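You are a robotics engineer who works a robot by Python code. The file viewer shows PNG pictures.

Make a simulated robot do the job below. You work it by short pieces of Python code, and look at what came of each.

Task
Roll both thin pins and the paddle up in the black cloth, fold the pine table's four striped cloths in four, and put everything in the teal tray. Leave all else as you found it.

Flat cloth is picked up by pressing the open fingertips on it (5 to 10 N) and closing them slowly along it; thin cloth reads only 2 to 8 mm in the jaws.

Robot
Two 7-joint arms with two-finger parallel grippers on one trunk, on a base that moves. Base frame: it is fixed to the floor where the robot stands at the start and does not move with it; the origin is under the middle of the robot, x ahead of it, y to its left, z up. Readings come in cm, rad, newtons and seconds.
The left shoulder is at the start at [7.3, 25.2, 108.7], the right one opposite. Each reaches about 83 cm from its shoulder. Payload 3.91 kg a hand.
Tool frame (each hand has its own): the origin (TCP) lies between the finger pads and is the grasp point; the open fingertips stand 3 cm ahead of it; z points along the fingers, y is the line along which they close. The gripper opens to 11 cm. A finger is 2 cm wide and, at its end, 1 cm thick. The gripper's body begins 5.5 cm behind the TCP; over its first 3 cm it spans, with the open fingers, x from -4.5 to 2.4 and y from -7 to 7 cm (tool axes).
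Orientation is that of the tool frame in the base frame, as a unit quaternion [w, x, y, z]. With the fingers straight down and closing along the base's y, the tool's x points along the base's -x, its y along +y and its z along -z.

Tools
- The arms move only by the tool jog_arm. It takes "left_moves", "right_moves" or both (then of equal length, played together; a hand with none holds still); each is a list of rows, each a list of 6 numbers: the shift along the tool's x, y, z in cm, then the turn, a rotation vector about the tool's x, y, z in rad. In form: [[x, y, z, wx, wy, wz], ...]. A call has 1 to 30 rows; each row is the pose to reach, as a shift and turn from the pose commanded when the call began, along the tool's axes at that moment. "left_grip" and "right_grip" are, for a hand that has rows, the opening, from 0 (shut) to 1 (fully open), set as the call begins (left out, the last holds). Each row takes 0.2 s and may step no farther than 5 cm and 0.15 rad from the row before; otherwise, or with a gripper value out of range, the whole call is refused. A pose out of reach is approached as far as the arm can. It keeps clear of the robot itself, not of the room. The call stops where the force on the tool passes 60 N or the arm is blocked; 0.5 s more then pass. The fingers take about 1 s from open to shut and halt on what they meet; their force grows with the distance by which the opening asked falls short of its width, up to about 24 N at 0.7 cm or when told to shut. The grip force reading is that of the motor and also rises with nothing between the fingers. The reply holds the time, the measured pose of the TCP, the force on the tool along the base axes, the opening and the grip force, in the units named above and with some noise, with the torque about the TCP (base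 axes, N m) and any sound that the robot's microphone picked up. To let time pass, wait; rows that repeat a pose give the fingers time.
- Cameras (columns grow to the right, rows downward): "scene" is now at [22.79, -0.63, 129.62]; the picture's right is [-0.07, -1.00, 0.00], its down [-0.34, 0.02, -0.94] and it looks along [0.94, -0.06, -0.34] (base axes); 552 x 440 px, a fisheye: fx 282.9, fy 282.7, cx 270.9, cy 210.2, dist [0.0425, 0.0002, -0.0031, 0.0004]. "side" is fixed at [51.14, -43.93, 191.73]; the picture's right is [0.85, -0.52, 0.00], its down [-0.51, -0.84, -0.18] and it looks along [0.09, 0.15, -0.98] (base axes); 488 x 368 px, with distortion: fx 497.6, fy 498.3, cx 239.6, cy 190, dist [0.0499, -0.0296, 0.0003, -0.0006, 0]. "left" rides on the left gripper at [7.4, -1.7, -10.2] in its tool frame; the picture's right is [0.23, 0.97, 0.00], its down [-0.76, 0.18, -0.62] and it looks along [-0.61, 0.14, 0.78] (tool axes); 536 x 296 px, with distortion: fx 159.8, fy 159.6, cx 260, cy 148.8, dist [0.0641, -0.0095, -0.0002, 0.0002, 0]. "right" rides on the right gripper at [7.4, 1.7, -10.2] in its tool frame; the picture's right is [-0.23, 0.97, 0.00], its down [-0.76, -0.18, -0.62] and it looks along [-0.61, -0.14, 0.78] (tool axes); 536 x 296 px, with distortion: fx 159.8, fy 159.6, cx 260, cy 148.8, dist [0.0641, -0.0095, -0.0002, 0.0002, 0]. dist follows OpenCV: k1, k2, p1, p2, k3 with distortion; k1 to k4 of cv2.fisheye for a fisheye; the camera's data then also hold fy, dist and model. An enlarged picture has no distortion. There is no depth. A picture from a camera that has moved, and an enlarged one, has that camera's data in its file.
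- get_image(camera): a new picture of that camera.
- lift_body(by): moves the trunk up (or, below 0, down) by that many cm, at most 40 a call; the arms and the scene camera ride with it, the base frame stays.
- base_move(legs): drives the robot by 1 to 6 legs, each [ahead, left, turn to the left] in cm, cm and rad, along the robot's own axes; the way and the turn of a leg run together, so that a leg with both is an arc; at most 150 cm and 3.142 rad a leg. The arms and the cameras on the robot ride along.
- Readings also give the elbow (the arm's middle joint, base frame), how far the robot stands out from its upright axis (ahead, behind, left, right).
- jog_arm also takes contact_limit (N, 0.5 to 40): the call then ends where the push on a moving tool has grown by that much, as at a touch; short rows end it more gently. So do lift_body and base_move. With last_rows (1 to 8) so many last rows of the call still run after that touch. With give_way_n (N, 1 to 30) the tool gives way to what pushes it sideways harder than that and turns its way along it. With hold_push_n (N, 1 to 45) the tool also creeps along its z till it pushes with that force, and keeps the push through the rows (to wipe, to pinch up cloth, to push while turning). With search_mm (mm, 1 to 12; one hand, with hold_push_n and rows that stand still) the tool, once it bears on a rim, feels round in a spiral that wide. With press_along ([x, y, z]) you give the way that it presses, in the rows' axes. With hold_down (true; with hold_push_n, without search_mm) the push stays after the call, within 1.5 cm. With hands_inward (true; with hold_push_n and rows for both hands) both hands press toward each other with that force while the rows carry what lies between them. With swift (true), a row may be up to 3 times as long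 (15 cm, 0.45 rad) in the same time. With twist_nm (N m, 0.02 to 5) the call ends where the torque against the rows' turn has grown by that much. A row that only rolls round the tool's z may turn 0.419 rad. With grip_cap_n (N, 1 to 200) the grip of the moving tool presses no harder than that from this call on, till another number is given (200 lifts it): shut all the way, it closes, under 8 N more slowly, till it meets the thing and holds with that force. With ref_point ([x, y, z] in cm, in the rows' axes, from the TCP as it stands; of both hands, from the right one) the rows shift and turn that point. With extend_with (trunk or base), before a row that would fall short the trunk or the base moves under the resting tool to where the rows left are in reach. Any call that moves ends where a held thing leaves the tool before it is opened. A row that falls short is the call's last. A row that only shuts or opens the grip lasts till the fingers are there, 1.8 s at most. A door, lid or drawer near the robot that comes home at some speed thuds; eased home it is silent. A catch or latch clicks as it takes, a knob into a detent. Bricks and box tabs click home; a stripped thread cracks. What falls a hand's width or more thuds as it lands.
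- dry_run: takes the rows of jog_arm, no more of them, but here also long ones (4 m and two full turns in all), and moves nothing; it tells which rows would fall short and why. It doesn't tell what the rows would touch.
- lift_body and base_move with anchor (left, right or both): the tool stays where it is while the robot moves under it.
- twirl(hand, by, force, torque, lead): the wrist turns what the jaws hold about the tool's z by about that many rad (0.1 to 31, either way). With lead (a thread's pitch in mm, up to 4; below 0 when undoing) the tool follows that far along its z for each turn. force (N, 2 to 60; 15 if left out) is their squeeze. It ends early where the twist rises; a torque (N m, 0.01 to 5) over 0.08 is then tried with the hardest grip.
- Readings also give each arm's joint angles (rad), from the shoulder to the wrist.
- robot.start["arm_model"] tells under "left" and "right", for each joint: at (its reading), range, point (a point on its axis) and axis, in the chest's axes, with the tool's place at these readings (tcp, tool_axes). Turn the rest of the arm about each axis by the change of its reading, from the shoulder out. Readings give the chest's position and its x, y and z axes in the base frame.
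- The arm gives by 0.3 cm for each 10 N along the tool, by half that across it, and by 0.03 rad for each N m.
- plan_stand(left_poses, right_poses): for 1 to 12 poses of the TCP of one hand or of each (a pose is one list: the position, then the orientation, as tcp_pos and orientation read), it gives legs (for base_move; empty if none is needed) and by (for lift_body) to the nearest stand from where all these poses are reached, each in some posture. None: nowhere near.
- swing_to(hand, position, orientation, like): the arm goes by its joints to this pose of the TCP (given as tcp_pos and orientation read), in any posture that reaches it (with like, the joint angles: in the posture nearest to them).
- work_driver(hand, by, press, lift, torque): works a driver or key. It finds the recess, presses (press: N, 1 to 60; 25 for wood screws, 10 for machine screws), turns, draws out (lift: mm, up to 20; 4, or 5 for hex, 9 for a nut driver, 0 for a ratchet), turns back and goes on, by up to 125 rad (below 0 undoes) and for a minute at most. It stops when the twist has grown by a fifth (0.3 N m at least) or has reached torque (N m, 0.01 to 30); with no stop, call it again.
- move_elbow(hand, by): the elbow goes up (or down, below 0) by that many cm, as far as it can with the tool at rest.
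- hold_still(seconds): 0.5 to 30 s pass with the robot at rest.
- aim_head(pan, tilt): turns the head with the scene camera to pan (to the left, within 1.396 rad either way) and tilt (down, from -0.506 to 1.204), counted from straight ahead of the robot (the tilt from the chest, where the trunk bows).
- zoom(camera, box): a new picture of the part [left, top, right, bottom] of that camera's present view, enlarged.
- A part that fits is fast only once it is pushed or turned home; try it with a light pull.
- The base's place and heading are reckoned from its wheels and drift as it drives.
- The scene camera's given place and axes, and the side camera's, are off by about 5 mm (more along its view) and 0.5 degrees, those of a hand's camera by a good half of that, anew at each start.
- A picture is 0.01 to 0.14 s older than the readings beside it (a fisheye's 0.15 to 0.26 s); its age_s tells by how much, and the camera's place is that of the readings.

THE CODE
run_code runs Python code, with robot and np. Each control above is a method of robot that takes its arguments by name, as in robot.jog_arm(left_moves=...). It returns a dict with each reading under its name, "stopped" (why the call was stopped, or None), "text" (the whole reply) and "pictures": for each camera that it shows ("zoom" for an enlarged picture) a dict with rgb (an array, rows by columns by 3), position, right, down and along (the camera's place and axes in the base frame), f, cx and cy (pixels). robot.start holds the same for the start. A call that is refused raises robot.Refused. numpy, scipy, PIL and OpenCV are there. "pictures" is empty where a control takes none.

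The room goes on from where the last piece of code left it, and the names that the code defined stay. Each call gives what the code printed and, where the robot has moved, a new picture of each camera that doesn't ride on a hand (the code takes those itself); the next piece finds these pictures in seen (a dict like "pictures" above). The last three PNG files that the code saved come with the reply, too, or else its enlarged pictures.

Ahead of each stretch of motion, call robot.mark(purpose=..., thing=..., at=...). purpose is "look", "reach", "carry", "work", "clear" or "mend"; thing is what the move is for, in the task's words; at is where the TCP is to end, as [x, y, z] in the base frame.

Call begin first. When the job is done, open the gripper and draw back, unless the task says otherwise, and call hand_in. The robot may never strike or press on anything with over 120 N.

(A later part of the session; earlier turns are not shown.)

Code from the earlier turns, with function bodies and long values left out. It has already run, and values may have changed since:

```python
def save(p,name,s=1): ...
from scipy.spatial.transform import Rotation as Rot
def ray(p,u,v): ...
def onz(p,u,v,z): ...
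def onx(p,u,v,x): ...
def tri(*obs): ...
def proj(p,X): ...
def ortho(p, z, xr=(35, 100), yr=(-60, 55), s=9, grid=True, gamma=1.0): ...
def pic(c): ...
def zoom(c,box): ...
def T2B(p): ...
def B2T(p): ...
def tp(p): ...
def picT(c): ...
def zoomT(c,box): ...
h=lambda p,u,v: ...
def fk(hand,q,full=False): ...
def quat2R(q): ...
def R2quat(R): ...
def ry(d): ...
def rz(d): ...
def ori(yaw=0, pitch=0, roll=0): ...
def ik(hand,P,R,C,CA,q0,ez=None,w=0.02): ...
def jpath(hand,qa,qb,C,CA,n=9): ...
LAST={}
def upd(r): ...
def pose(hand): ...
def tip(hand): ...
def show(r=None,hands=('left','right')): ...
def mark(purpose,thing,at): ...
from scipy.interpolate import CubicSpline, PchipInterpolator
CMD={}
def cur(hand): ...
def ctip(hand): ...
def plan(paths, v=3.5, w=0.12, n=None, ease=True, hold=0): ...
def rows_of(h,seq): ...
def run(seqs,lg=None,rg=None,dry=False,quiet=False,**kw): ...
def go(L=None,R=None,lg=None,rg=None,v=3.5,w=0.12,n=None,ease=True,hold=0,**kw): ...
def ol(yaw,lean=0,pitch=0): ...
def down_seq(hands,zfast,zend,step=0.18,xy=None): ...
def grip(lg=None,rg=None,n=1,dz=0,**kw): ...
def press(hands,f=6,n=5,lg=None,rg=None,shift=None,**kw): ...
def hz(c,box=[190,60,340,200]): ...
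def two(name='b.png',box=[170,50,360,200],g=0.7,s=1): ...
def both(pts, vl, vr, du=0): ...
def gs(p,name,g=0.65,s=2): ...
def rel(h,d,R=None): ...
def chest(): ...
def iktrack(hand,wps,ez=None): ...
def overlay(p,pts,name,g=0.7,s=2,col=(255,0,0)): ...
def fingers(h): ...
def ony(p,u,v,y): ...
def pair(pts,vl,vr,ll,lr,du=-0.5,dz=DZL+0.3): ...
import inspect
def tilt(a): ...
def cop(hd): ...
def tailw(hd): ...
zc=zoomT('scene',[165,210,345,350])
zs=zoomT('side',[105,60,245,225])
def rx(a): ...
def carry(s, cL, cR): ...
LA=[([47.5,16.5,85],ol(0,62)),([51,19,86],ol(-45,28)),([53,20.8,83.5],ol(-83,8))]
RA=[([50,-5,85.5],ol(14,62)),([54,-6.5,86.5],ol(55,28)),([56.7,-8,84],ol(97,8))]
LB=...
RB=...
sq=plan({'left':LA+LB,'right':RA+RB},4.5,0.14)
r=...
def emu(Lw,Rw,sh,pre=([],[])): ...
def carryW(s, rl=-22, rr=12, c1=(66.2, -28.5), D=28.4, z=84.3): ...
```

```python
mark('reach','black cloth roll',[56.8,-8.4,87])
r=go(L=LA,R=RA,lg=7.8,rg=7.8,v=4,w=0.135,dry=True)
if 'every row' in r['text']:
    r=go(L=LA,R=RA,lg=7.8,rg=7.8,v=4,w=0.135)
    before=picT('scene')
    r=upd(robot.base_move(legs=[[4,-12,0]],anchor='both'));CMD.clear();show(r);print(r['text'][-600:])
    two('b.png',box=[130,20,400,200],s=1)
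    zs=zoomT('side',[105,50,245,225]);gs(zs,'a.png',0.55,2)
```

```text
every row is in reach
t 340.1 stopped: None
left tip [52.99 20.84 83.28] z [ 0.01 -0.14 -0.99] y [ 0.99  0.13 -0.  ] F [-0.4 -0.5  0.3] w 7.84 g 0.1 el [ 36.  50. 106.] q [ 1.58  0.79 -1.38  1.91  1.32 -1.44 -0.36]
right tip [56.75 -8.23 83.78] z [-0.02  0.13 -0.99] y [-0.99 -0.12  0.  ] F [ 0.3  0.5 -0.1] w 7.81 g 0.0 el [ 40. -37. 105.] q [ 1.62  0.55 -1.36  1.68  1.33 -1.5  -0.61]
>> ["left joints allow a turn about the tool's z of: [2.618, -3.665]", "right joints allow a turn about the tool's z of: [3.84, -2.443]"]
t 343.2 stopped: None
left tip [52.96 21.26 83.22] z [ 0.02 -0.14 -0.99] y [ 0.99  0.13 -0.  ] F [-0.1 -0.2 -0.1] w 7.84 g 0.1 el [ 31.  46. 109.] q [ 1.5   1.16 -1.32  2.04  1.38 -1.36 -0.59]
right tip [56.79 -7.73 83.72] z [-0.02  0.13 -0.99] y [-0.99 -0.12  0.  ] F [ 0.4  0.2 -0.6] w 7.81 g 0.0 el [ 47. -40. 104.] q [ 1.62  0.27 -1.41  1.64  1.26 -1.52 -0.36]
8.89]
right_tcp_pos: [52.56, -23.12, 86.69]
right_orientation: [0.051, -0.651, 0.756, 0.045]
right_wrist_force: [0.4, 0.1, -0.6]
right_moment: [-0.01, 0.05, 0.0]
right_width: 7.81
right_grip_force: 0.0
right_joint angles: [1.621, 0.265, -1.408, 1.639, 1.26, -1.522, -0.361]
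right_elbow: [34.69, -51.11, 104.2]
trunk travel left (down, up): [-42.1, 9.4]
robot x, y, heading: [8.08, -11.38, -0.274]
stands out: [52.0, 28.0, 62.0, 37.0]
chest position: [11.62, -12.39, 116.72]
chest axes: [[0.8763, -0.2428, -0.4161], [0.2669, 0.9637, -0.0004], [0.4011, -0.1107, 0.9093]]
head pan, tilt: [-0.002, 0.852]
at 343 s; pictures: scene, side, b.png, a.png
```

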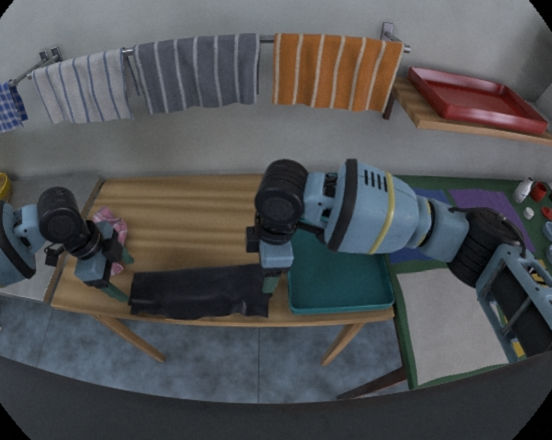

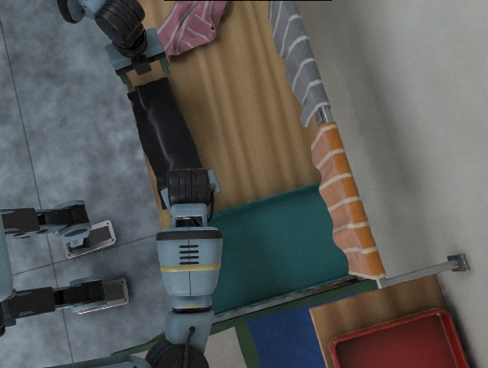

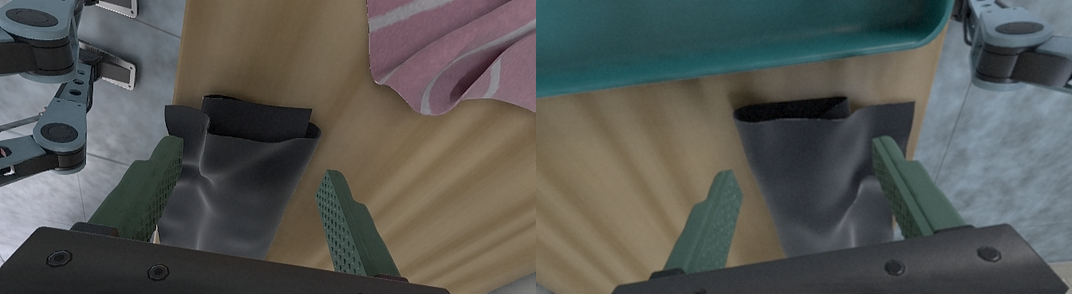

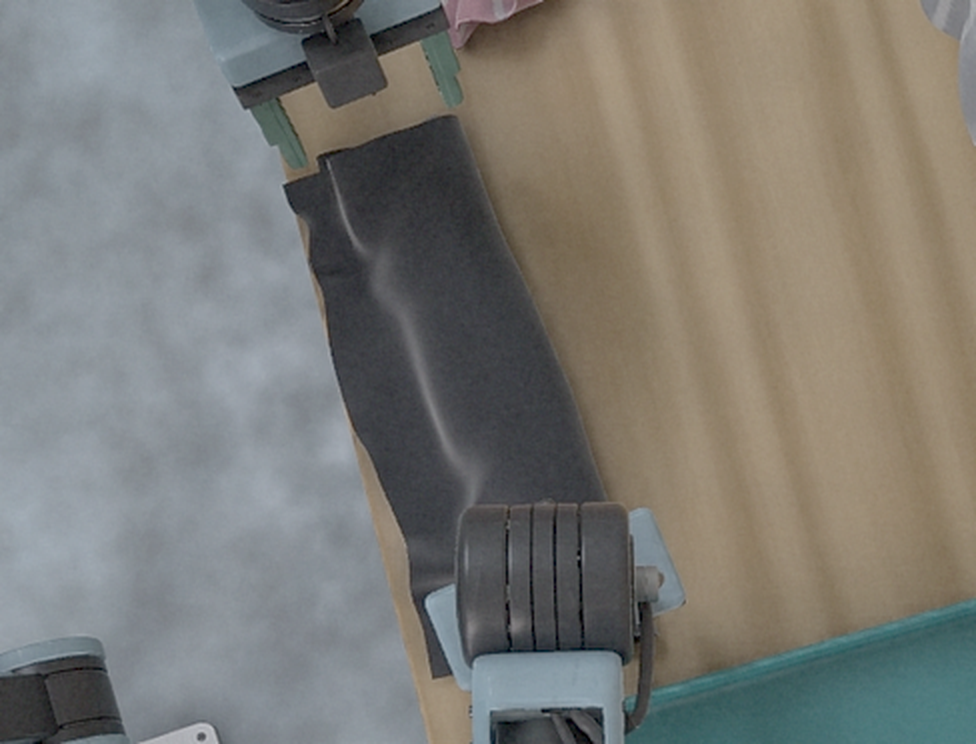

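```python
zl=zoomT('left',[190,50,340,150]);zr=zoomT('right',[190,50,340,150])
gs(zl,'a.png',0.5,2);gs(zr,'b.png',0.5,2)
save(np.hstack([ortho(picT('left'),77.7,(44,66),(10,30),24,gamma=0.5),ortho(picT('right'),78.4,(44,66),(-16,4),24,gamma=0.5)]),'c.png')
```

```text
at 343 s; pictures: a.png, b.png, c.png
```

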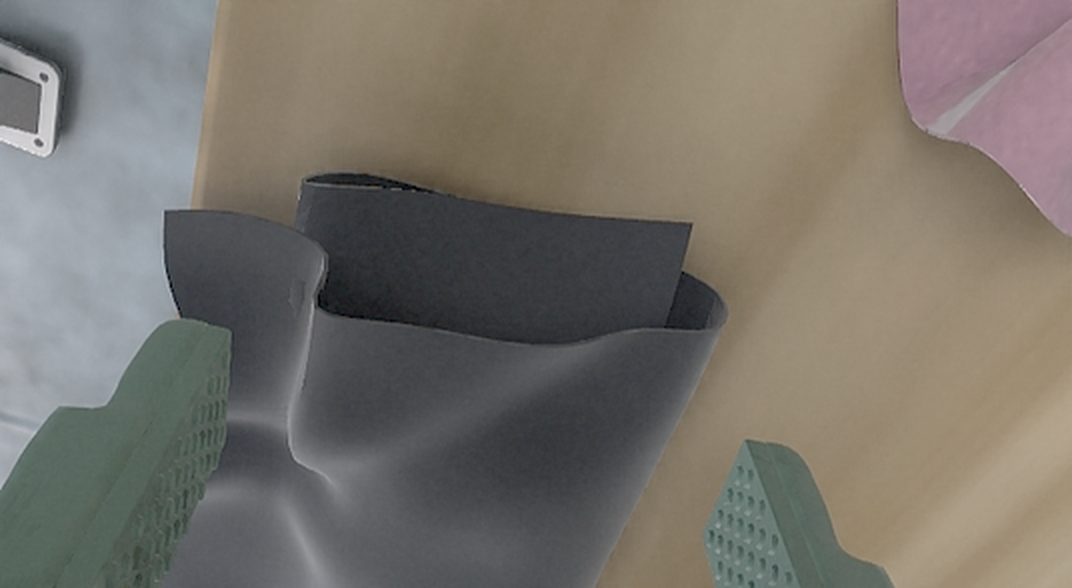

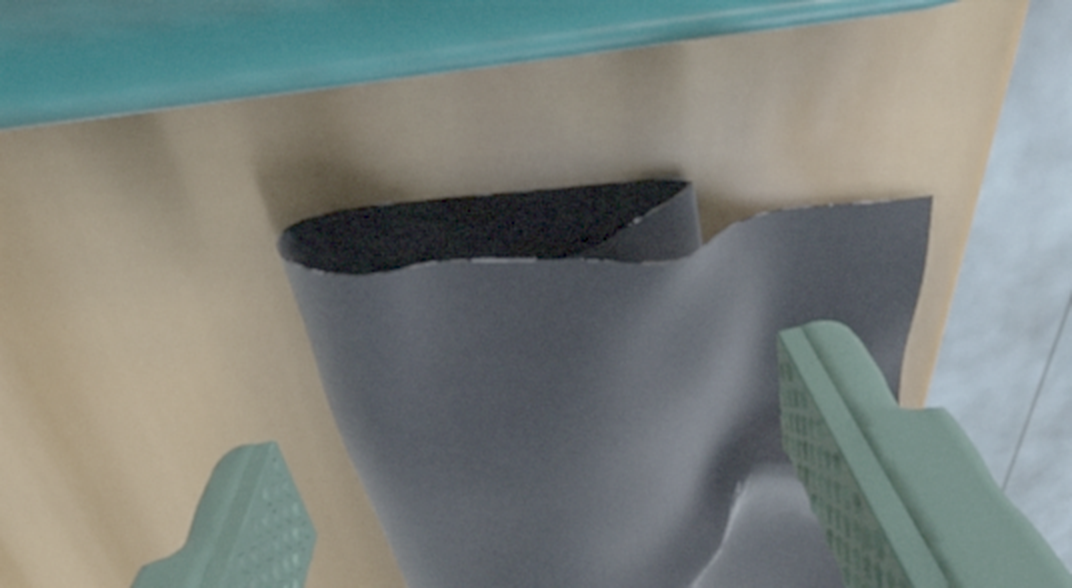

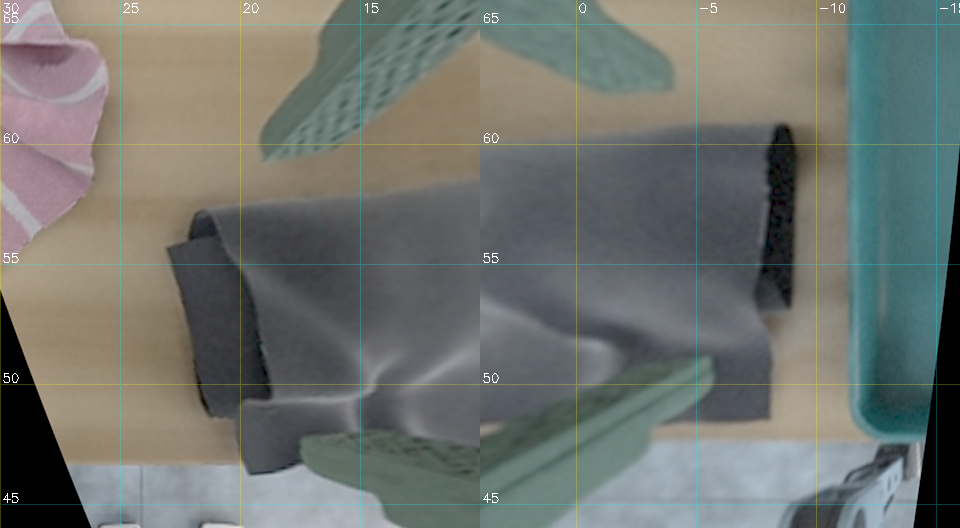

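```python
RL_,RR_=ol(-83,8),ol(97,8)
r=go(L=[([53.0,20.0,81.0],RL_),([53.0,19.75,78.5],RL_)],R=[([56.9,-7.8,81.6],RR_),([56.9,-7.7,79.2],RR_)],lg=7.3,rg=7.0,v=1.5)
r=press(['left','right'],5,5)
print(cop('left'),cop('right'))
two('a.png',box=[170,50,360,170],s=1)
```

```text
t 344.6 stopped: None
left tip [53.04 19.66 78.48] z [ 0.01 -0.14 -0.99] y [ 0.99  0.12 -0.  ] F [-0.1 -0.1  0.4] w 7.34 g 0.0 el [ 32.  44. 107.] q [ 1.42  1.09 -1.36  1.98  1.29 -1.28 -0.57]
right tip [56.96 -7.78 79.28] z [-0.02  0.14 -0.99] y [-0.99 -0.12 -0.  ] F [1.1 0.5 1.3] w 7.01 g 0.0 el [ 46. -40. 102.] q [ 1.56  0.26 -1.45  1.58  1.2  -1.45 -0.4 ]
>> ["left joints allow a turn about the tool's z of: [2.443, -3.665]", "right joints allow a turn about the tool's z of: [4.014, -2.618]"]
t 346.2 stopped: None
left tip [53.01 19.68 78.  ] z [ 0.02 -0.14 -0.99] y [ 0.99  0.12 -0.  ] F [ 0.2 -0.2  3.3] w 7.34 g 0.0 el [ 32.  44. 106.] q [ 1.41  1.09 -1.36  1.98  1.28 -1.27 -0.57]
right tip [56.89 -7.74 78.5 ] z [-0.02  0.13 -0.99] y [-0.99 -0.12  0.  ] F [0.7 0.8 0.8] w 7.01 g 0.2 el [ 46. -39. 102.] q [ 1.54  0.25 -1.45  1.57  1.19 -1.44 -0.41]
>> ["left joints allow a turn about the tool's z of: [2.443, -3.665]", "right joints allow a turn about the tool's z of: [4.014, -2.618]"]
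(3.69, array([ 0.2, -0.2,  3.3])) (11.52, array([0.7, 0.8, 0.8]))
at 346 s; pictures: scene, side, a.png
```

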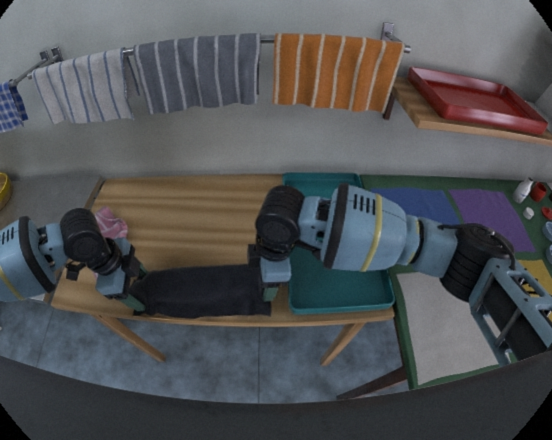

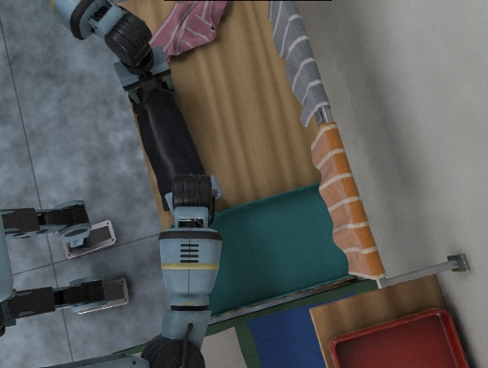

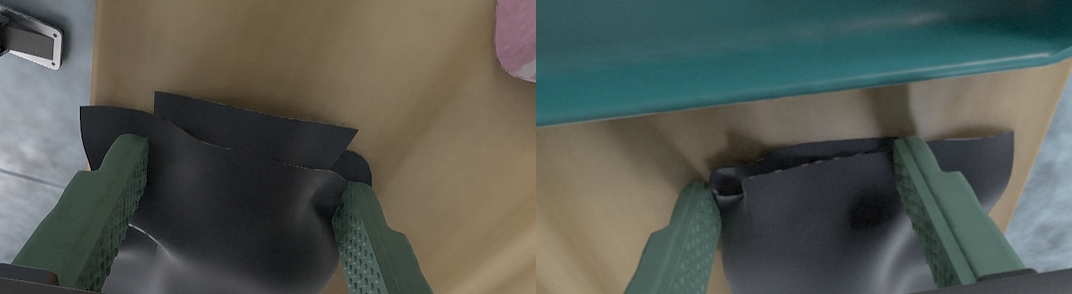

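```python
r=press(['left','right'],6,3)
print(B2T(LAST['left_moment']),B2T(LAST['right_moment']))
r=press(['left','right'],6,9,lg=0,rg=0,grip_cap_n=200)
two('a.png',box=[170,40,360,170],s=1)
zc=zoomT('scene',[100,220,310,350]);gs(zc,'c.png',0.55,2)
zs=zoomT('side',[105,50,245,225]);gs(zs,'b.png',0.5,2)
```

```text
t 347.1 stopped: None
left tip [53.03 19.66 77.96] z [ 0.02 -0.14 -0.99] y [0.99 0.12 0.  ] F [-0.9  0.4  8.2] w 7.33 g 0.1 el [ 32.  44. 106.] q [ 1.41  1.08 -1.36  1.97  1.28 -1.27 -0.58]
right tip [56.86 -7.72 78.46] z [-0.02  0.14 -0.99] y [-0.99 -0.12  0.  ] F [1.3 0.8 5.3] w 6.99 g 0.0 el [ 46. -39. 102.] q [ 1.54  0.25 -1.45  1.56  1.19 -1.44 -0.41]
>> ["left joints allow a turn about the tool's z of: [2.443, -3.665]", "right joints allow a turn about the tool's z of: [4.014, -2.618]"]
[ 0.1  -0.07  0.  ] [-0.12  0.2   0.02]
t 350.6 stopped: None
left tip [53.07 19.78 78.07] z [ 0.02 -0.13 -0.99] y [0.99 0.13 0.01] F [-0.7  2.8  6.2] w 2.48 g 22.3 el [ 32.  44. 106.] q [ 1.41  1.09 -1.36  1.98  1.27 -1.27 -0.56]
right tip [56.93 -7.86 78.6 ] z [-0.02  0.14 -0.99] y [-0.99 -0.12 -0.  ] F [ 0.6 -2.9  6.1] w 0.83 g 23.5 el [ 46. -40. 102.] q [ 1.54  0.26 -1.45  1.57  1.19 -1.44 -0.41]
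>> ["left joints allow a turn about the tool's z of: [2.443, -3.665]", "right joints allow a turn about the tool's z of: [4.014, -2.618]"]
at 351 s; pictures: scene, side, a.png, c.png, b.png
```

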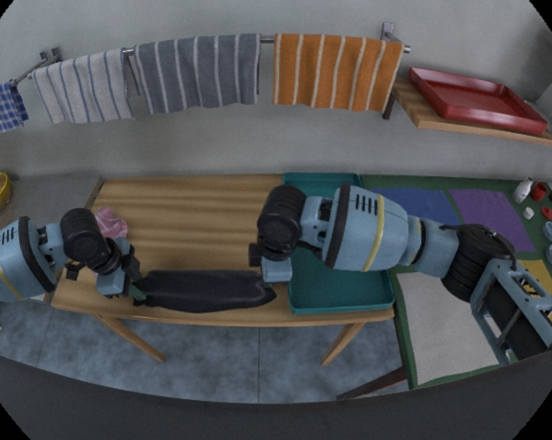

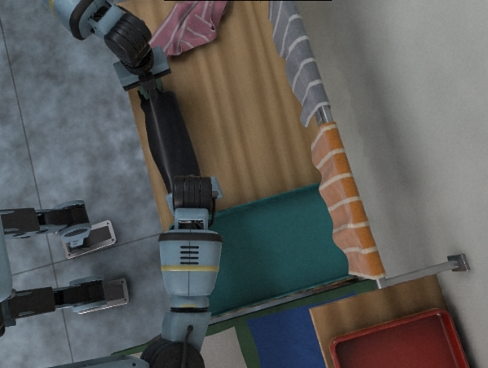

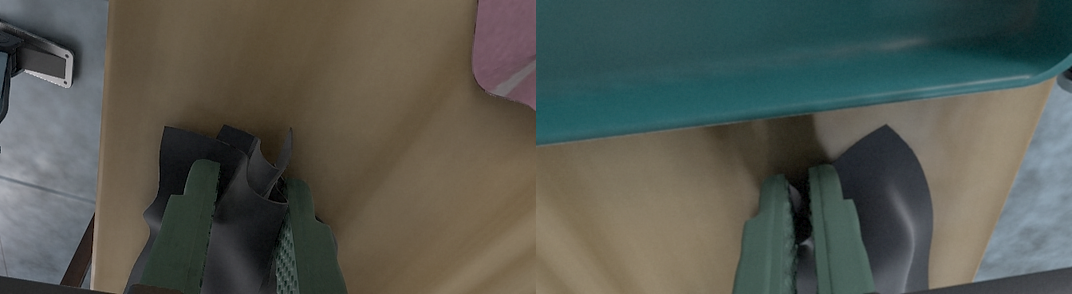

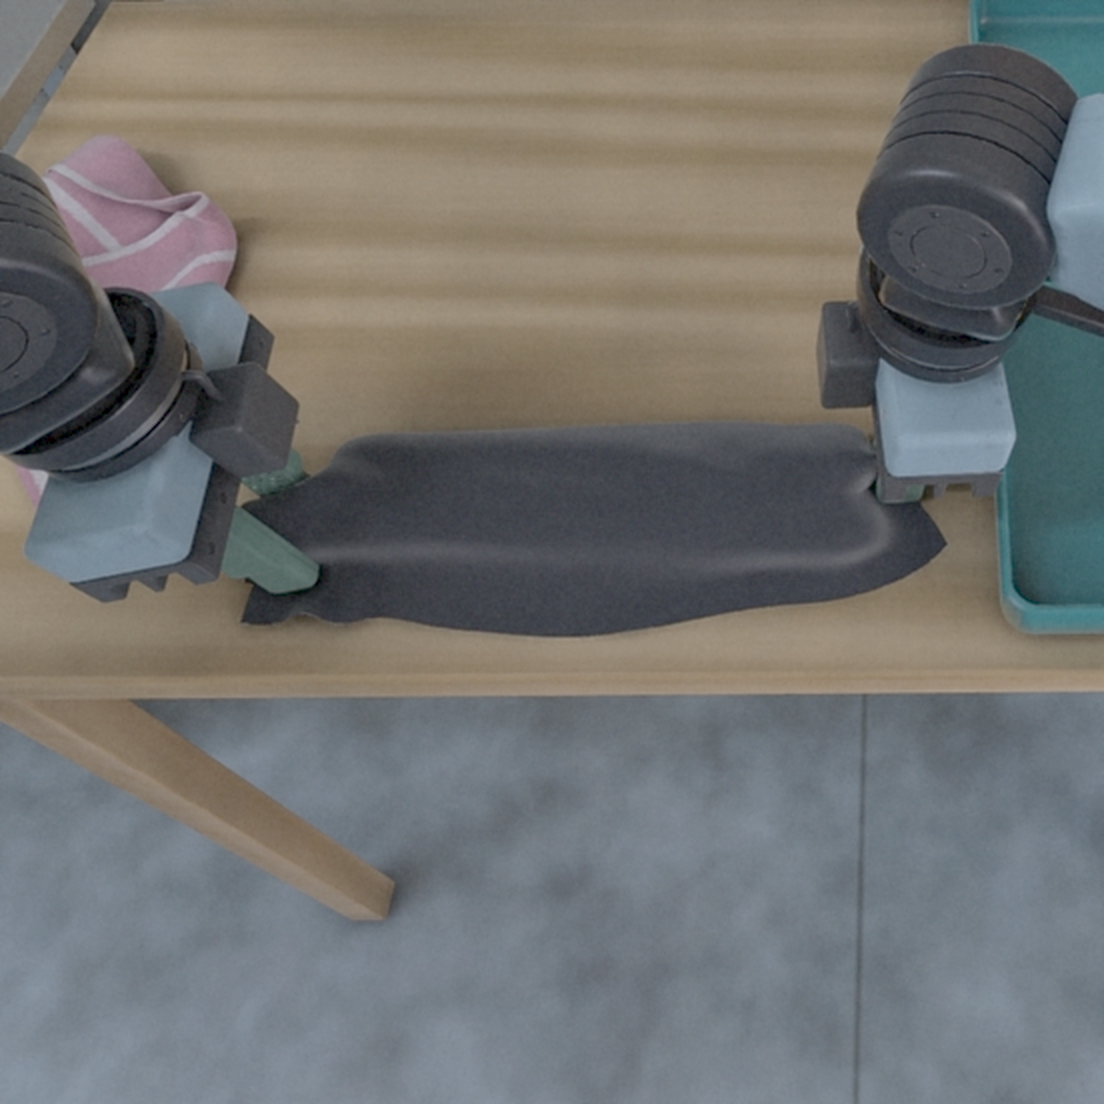

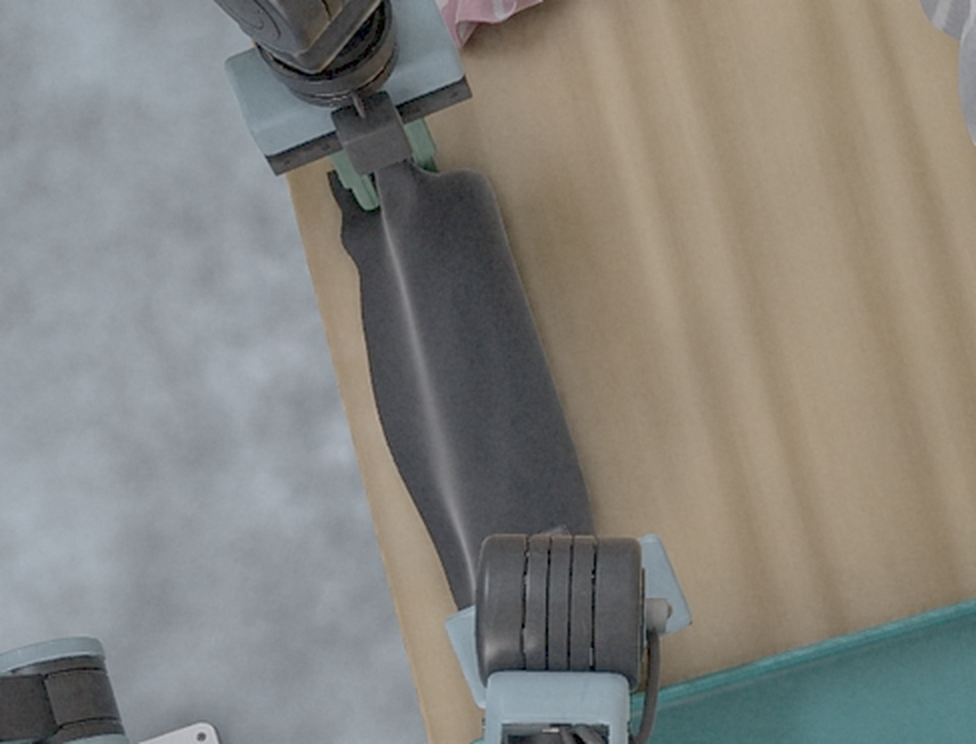

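```python
gs(zoomT('right',[225,105,320,180]),'a.png',0.5,2);gs(zoomT('left',[210,85,310,180]),'b.png',0.5,2)
gs(zoomT('scene',[245,255,295,315]),'c.png',0.5,2)
```

```text
at 351 s; pictures: a.png, b.png, c.png
```

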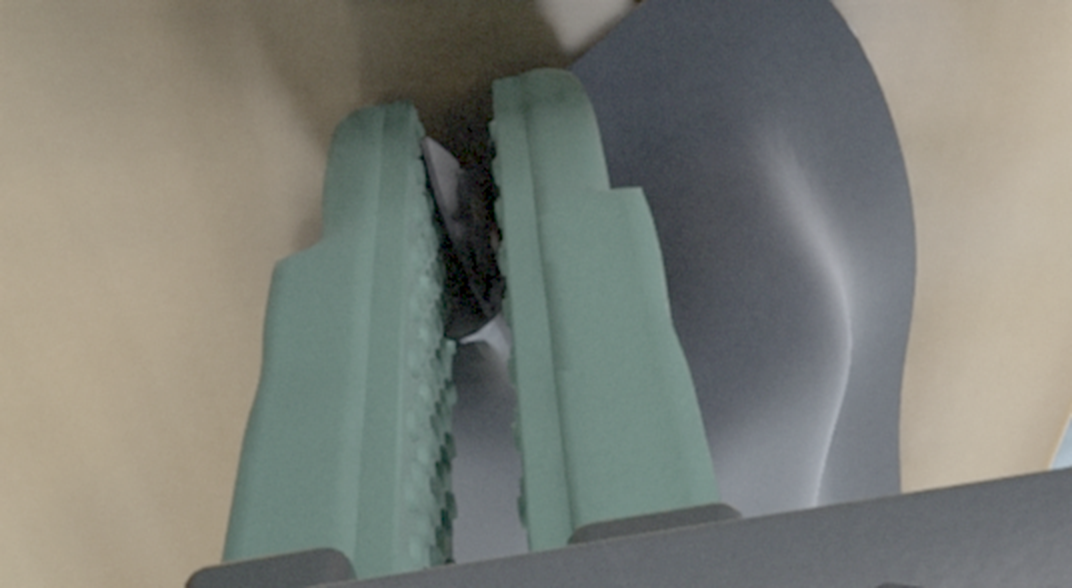

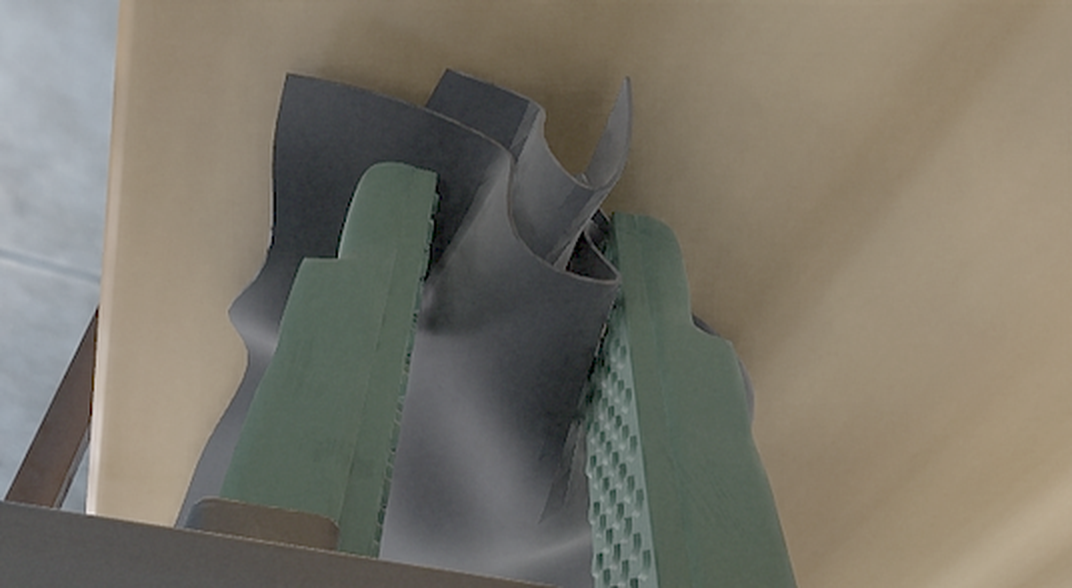

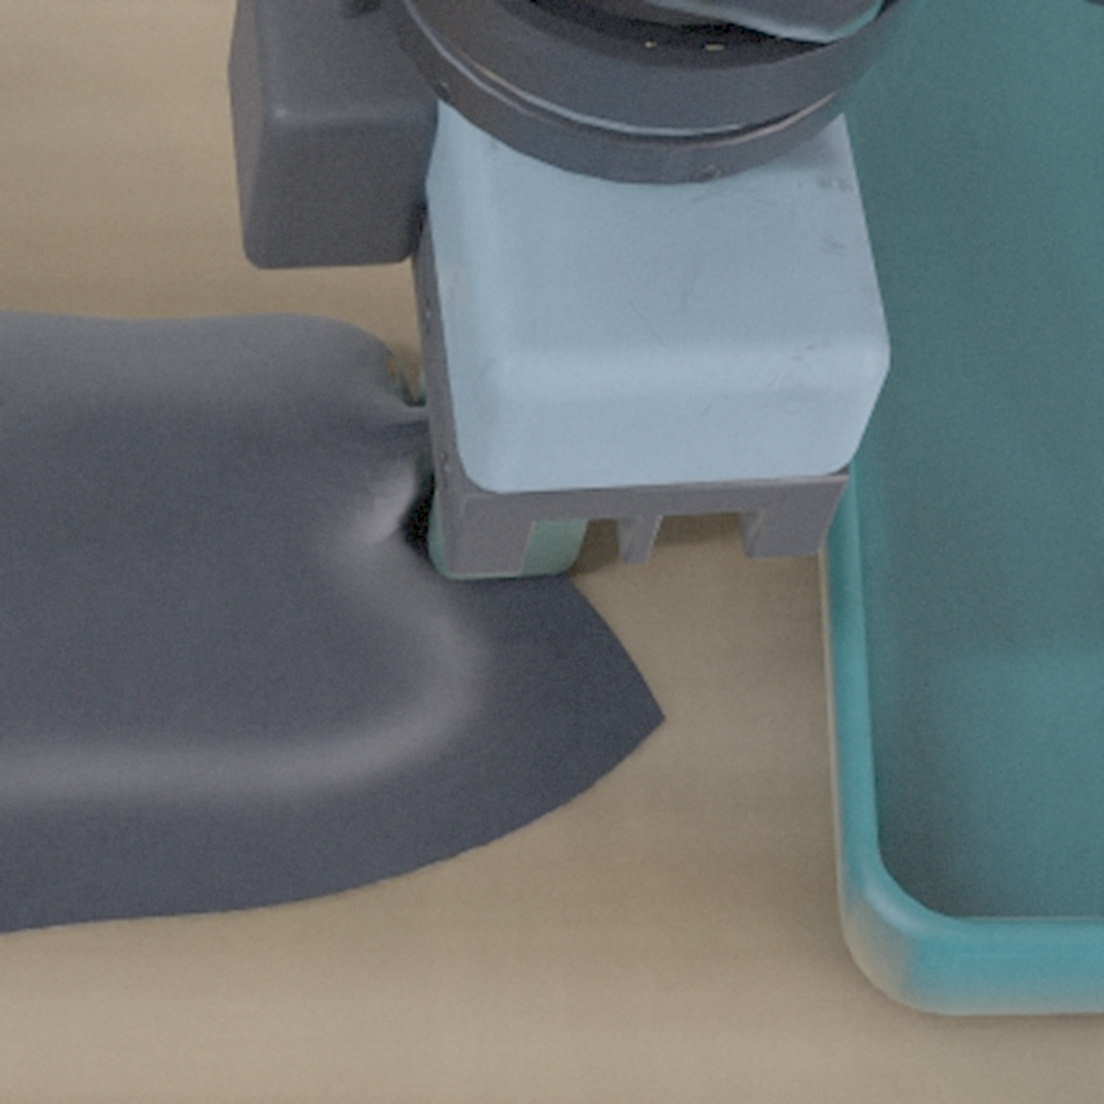

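```python
mark('carry','black cloth roll',[79,-29.8,83])
r=go(L=[rel('left',[0,0.05,2.2])],R=[rel('right',[0,-0.05,2.2])],n=5)
two('a.png',box=[170,40,360,170],s=1)
zc=zoomT('scene',[100,220,310,350]);gs(zc,'c.png',0.55,2)
zs=zoomT('side',[105,50,245,225]);gs(zs,'b.png',0.5,2)
```

```text
t 352.0 stopped: None
left tip [52.96 19.95 79.98] z [ 0.01 -0.13 -0.99] y [ 0.99  0.13 -0.  ] F [-0.6  2.8 -0.8] w 0.48 g 11.5 el [ 32.  45. 107.] q [ 1.44  1.1  -1.34  2.    1.3  -1.32 -0.56]
right tip [56.83 -7.97 80.37] z [-0.02  0.13 -0.99] y [-0.99 -0.12  0.  ] F [ 0.9 -2.6 -1.4] w 0.54 g 15.9 el [ 47. -40. 102.] q [ 1.57  0.26 -1.43  1.6   1.21 -1.48 -0.39]
>> ["left joints allow a turn about the tool's z of: [2.443, -3.665]", "right joints allow a turn about the tool's z of: [3.84, -2.618]"]
at 352 s; pictures: scene, side, a.png, c.png, b.png
```

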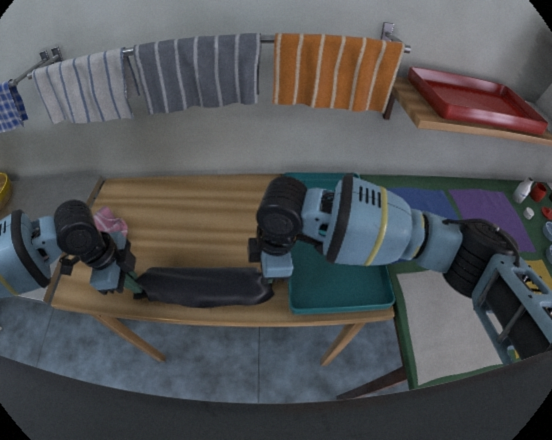

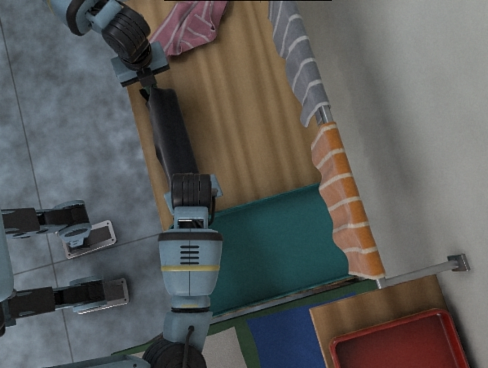

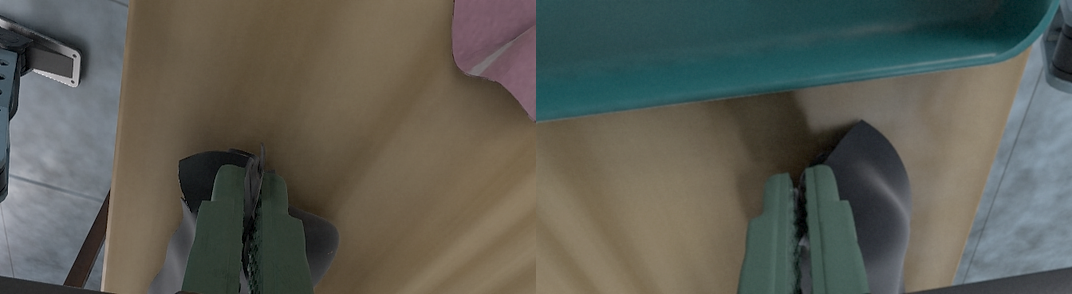

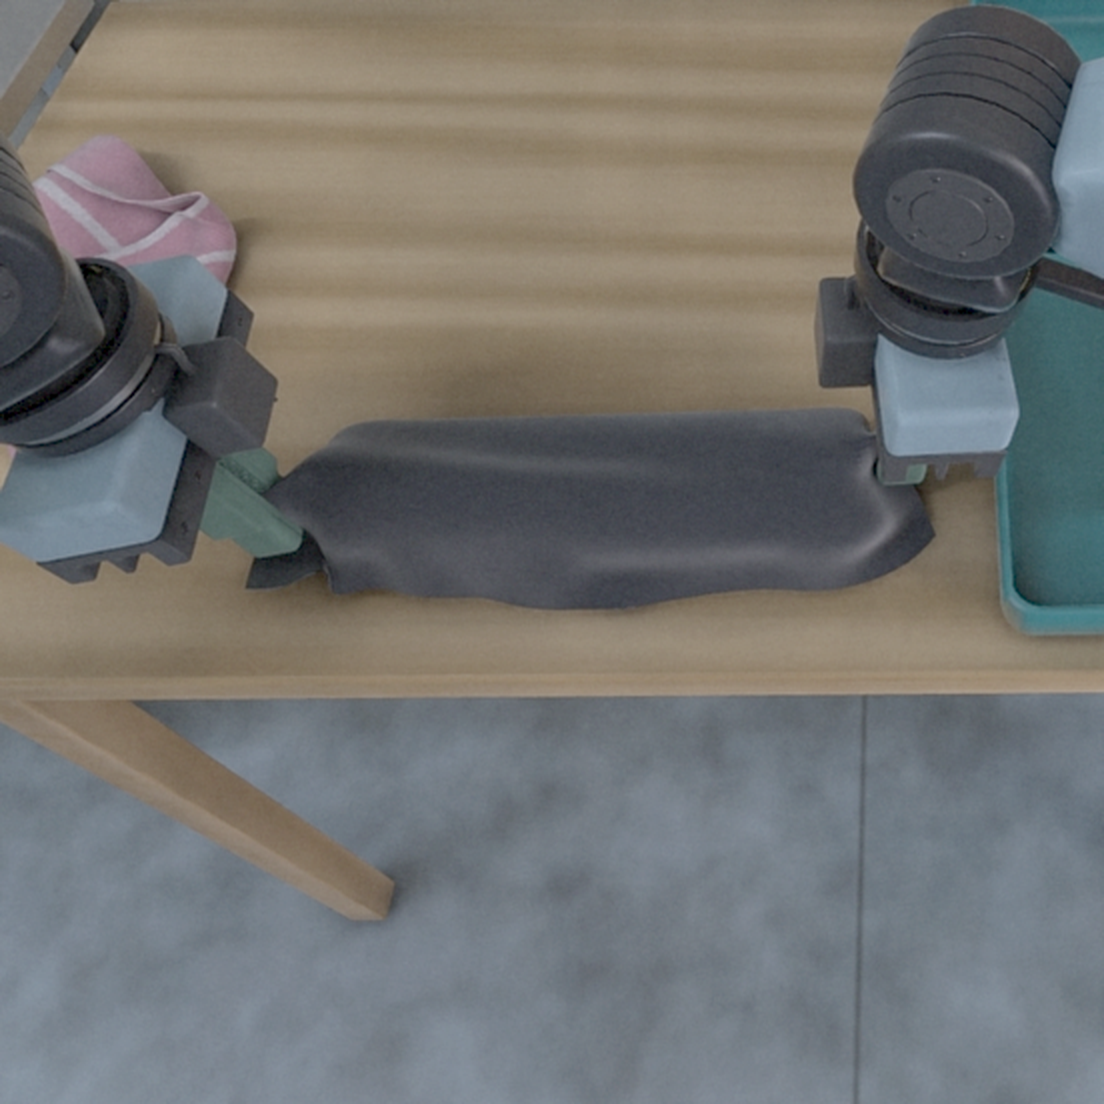

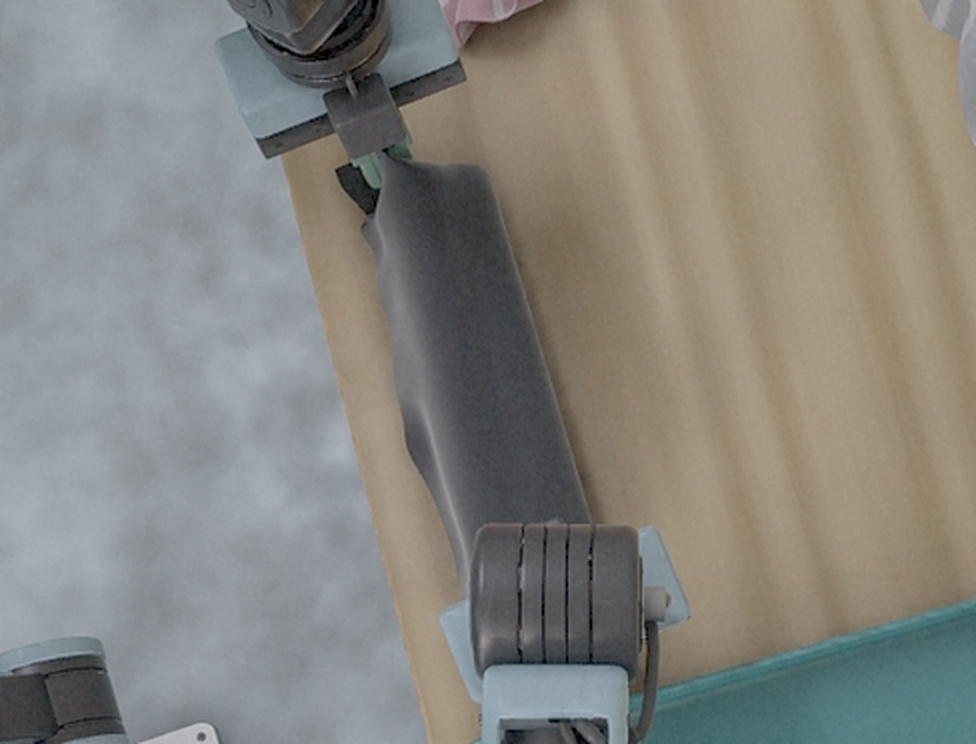

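```python
D0=28.7;C0=np.array([55.15,6.3]);A0=6.7
def cw(s,c,z,rl=-10,rr=0,dD=0,tl=-14):
    a=np.radians(A0+(90-A0)*s);d=np.array([np.sin(a),-np.cos(a)]);c=np.array(c,float)
    Q=lambda x:Rot.from_rotvec(np.r_[d,0]*np.radians(x*s)).as_matrix()
    D=D0+dD;y=np.degrees(a);pl=c-d*D/2;pr=c+d*(D/2+0.35*s)
    return ([pl[0]-0.5,pl[1]-0.6+0.3*s,z-0.5],Q(rl)@ol(y-90,8)),([pr[0],pr[1],z],Q(rr)@ol(y+90,8+(tl-8)*s))
print(cw(0,C0,80.4)[0][0],cw(0,C0,80.4)[1][0])
path=[(0.03,(56,6.0),83.3),(0.25,(59.5,1),84.0),(0.5,(61.5,-7),84.0),(0.75,(62.3,-15),84.0),(0.95,(62.8,-22),83.8),(1,(65.5,-24.5),82.5),(1,(66.3,-26),81),(1,(66.3,-29.8),79.8)]
for rl in (0,-10,-20):
    W=[cw(*p,rl=rl) for p in path]
    print(rl,emu([w[0] for w in W],[w[1] for w in W],(0,0)))
```

```text
[np.float64(52.975774922624566), np.float64(19.951998820877275), 79.9] [np.float64(56.82422507737543), np.float64(-7.951998820877276), 80.4]
0 left hand would fall short: row 8 (row 8: the arm would meet the robot's body; short by 3.0 cm and 0.0 rad; no clear posture reaches the last pose from here; it does with the base 7.1 cm ahead and -7.1 to the left; it does with the tool turned by [-0.454, -0.262, -0.052] rad about the base axes; with extend_with the robot looks for a place from which the rows are in reach)
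-10 every row is in reach
-20 every row is in reach
at 352 s; pictures: scene, side
```

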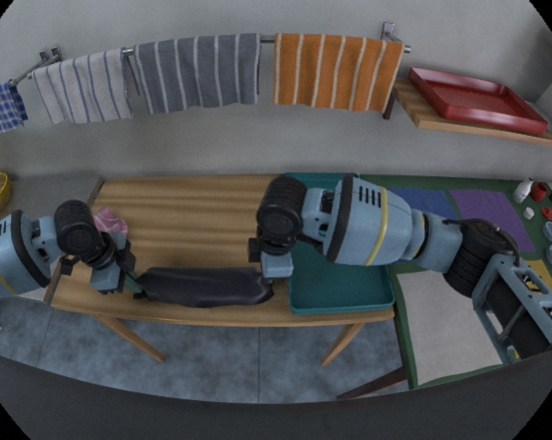

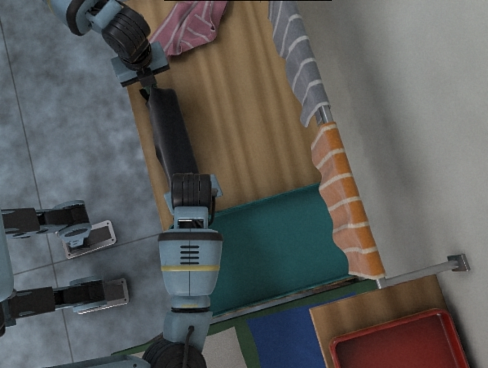

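```python
def cseq(ps,n,dD=(0,0),rl=-14):
    A=np.array([[p[0],p[1][0],p[1][1],p[2]] for p in ps],float)
    t=np.r_[0,np.cumsum(np.linalg.norm(np.diff(A*[25,1,1,1.3],axis=0),axis=1))]
    w=np.ones(n);w[0]=w[-1]=0.4;w[1]=w[-2]=0.8;ts=np.cumsum(w)/w.sum()*t[-1];ts[-1]=t[-1]
    X=PchipInterpolator(t,A)(ts);out={'left':[],'right':[]}
    for i,x in enumerate(X):
        l,r_=cw(x[0],x[1:3],x[3],rl=rl,dD=dD[0]+(dD[1]-dD[0])*min(1,(i+1)/3))
        for hd,(p,R_) in(('left',l),('right',r_)): out[hd].append((np.array(p)-3*R_[:,2],R_))
    return out
def axial():
    d=tip('right')-tip('left');d/=np.linalg.norm(d)
    return round(float(-B2T(LAST['left_wrist_force'])@d),1),round(float(B2T(LAST['right_wrist_force'])@d),1)
CMD.clear()
r=run(cseq([(0,C0,80.5)]+path[:3],14),lg=0,rg=0);print(axial())
two('a.png',box=[150,20,380,190],s=1)
zs=zoomT('side',[105,90,300,260]);gs(zs,'b.png',0.5,2)
```

```text
t 355.6 stopped: None
left tip [50.23  1.93 83.73] z [ 0.02 -0.19 -0.98] y [ 0.67  0.74 -0.13] F [-0.7  0.1 -0.8] w 0.38 g 23.7 el [ 40.  35. 102.] q [ 1.46  0.69 -1.3   2.12  1.19 -1.51  0.62]
right tip [ 72.43 -16.47  84.18] z [ 0.04 -0.03 -1.  ] y [-0.66 -0.75 -0.01] F [ 1.   0.2 -1.2] w 0.51 g 15.4 el [ 49. -37. 108.] q [ 1.76  0.17 -1.44  1.02  1.28 -1.51 -1.57]
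>> ["left joints allow a turn about the tool's z of: [3.665, -2.618]", "right joints allow a turn about the tool's z of: [4.712, -1.396]"]
(0.6, 0.6)
at 356 s; pictures: scene, side, a.png, b.png
```

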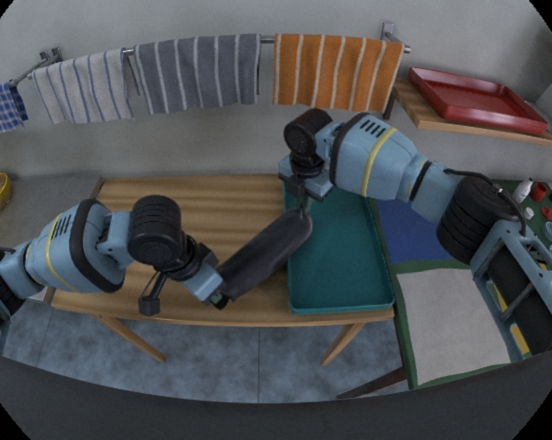

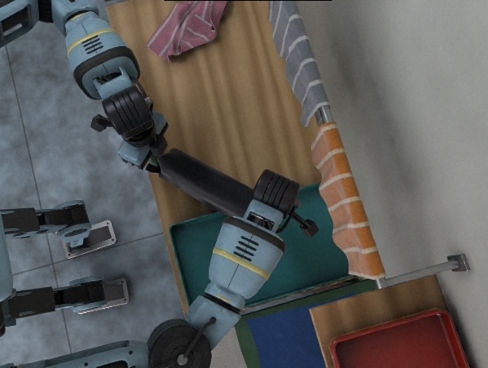

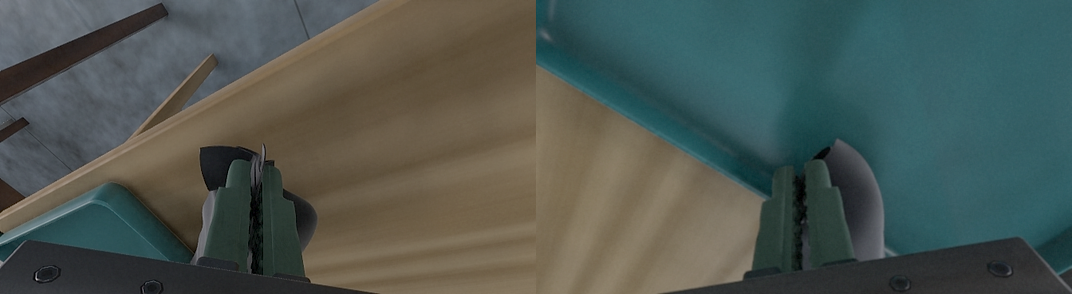

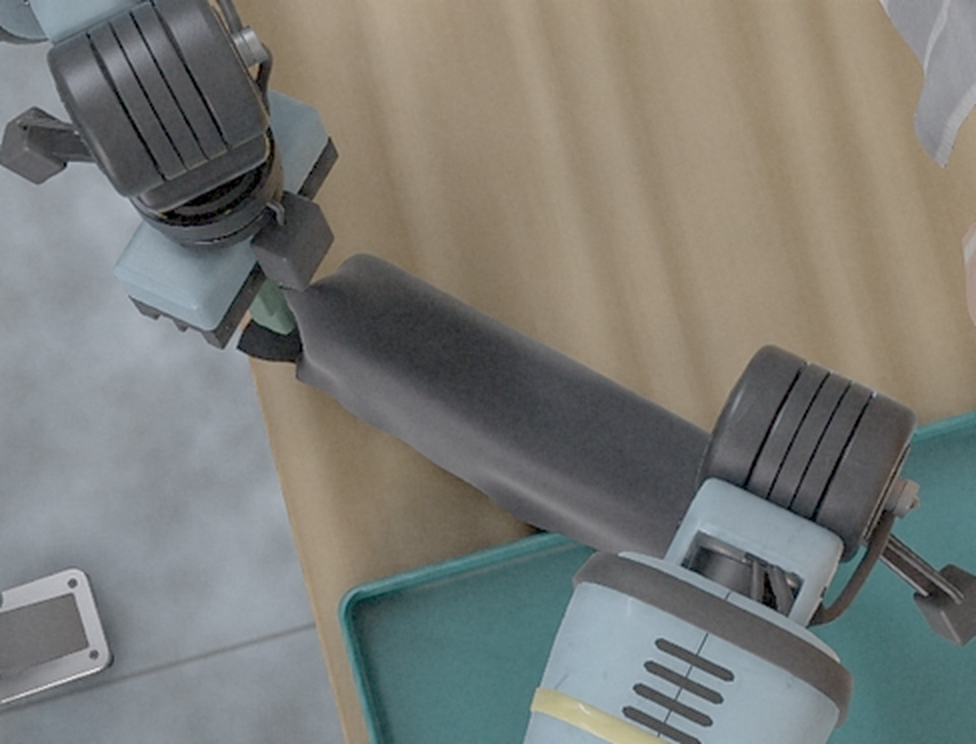

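```python
r=run(cseq(path[2:5]+[(1,(65.0,-23.5),83.0)],13,dD=(0,-0.15)),lg=0,rg=0);print(axial())
pl=picT('left');pr=picT('right')
save(np.hstack([ortho(pl,80.5,(44,62),(-38,-8),18,gamma=0.6),ortho(pr,81,(74,92),(-38,-8),18,gamma=0.6)]),'a.png')
zs=zoomT('side',[150,170,400,345]);gs(zs,'b.png',0.5,2)
two('c.png',box=[120,20,420,200],s=1)
```

```text
t 359.2 stopped: None
left tip [ 50.21 -23.99  82.91] z [ 0.15 -0.25 -0.96] y [ 0.    0.97 -0.25] F [ 3.5 -0.5 -1.1] w 0.38 g 24.0 el [44. 12. 98.] q [ 1.4  -0.06 -1.35  1.65  0.83 -1.57  1.55]
right tip [ 79.61 -23.36  83.12] z [ 0.25  0.   -0.97] y [ 0. -1. -0.] F [-3.   0.5 -1.2] w 0.48 g 14.7 el [ 49. -40. 109.] q [ 1.77  0.27 -1.5   0.94  1.23 -1.26 -2.44]
>> ["left joints allow a turn about the tool's z of: [4.887, -1.745]", "right joints allow a turn about the tool's z of: [5.76, -0.524]"]
(-3.4, -3.0)
at 360 s; pictures: scene, side, a.png, b.png, c.png
```

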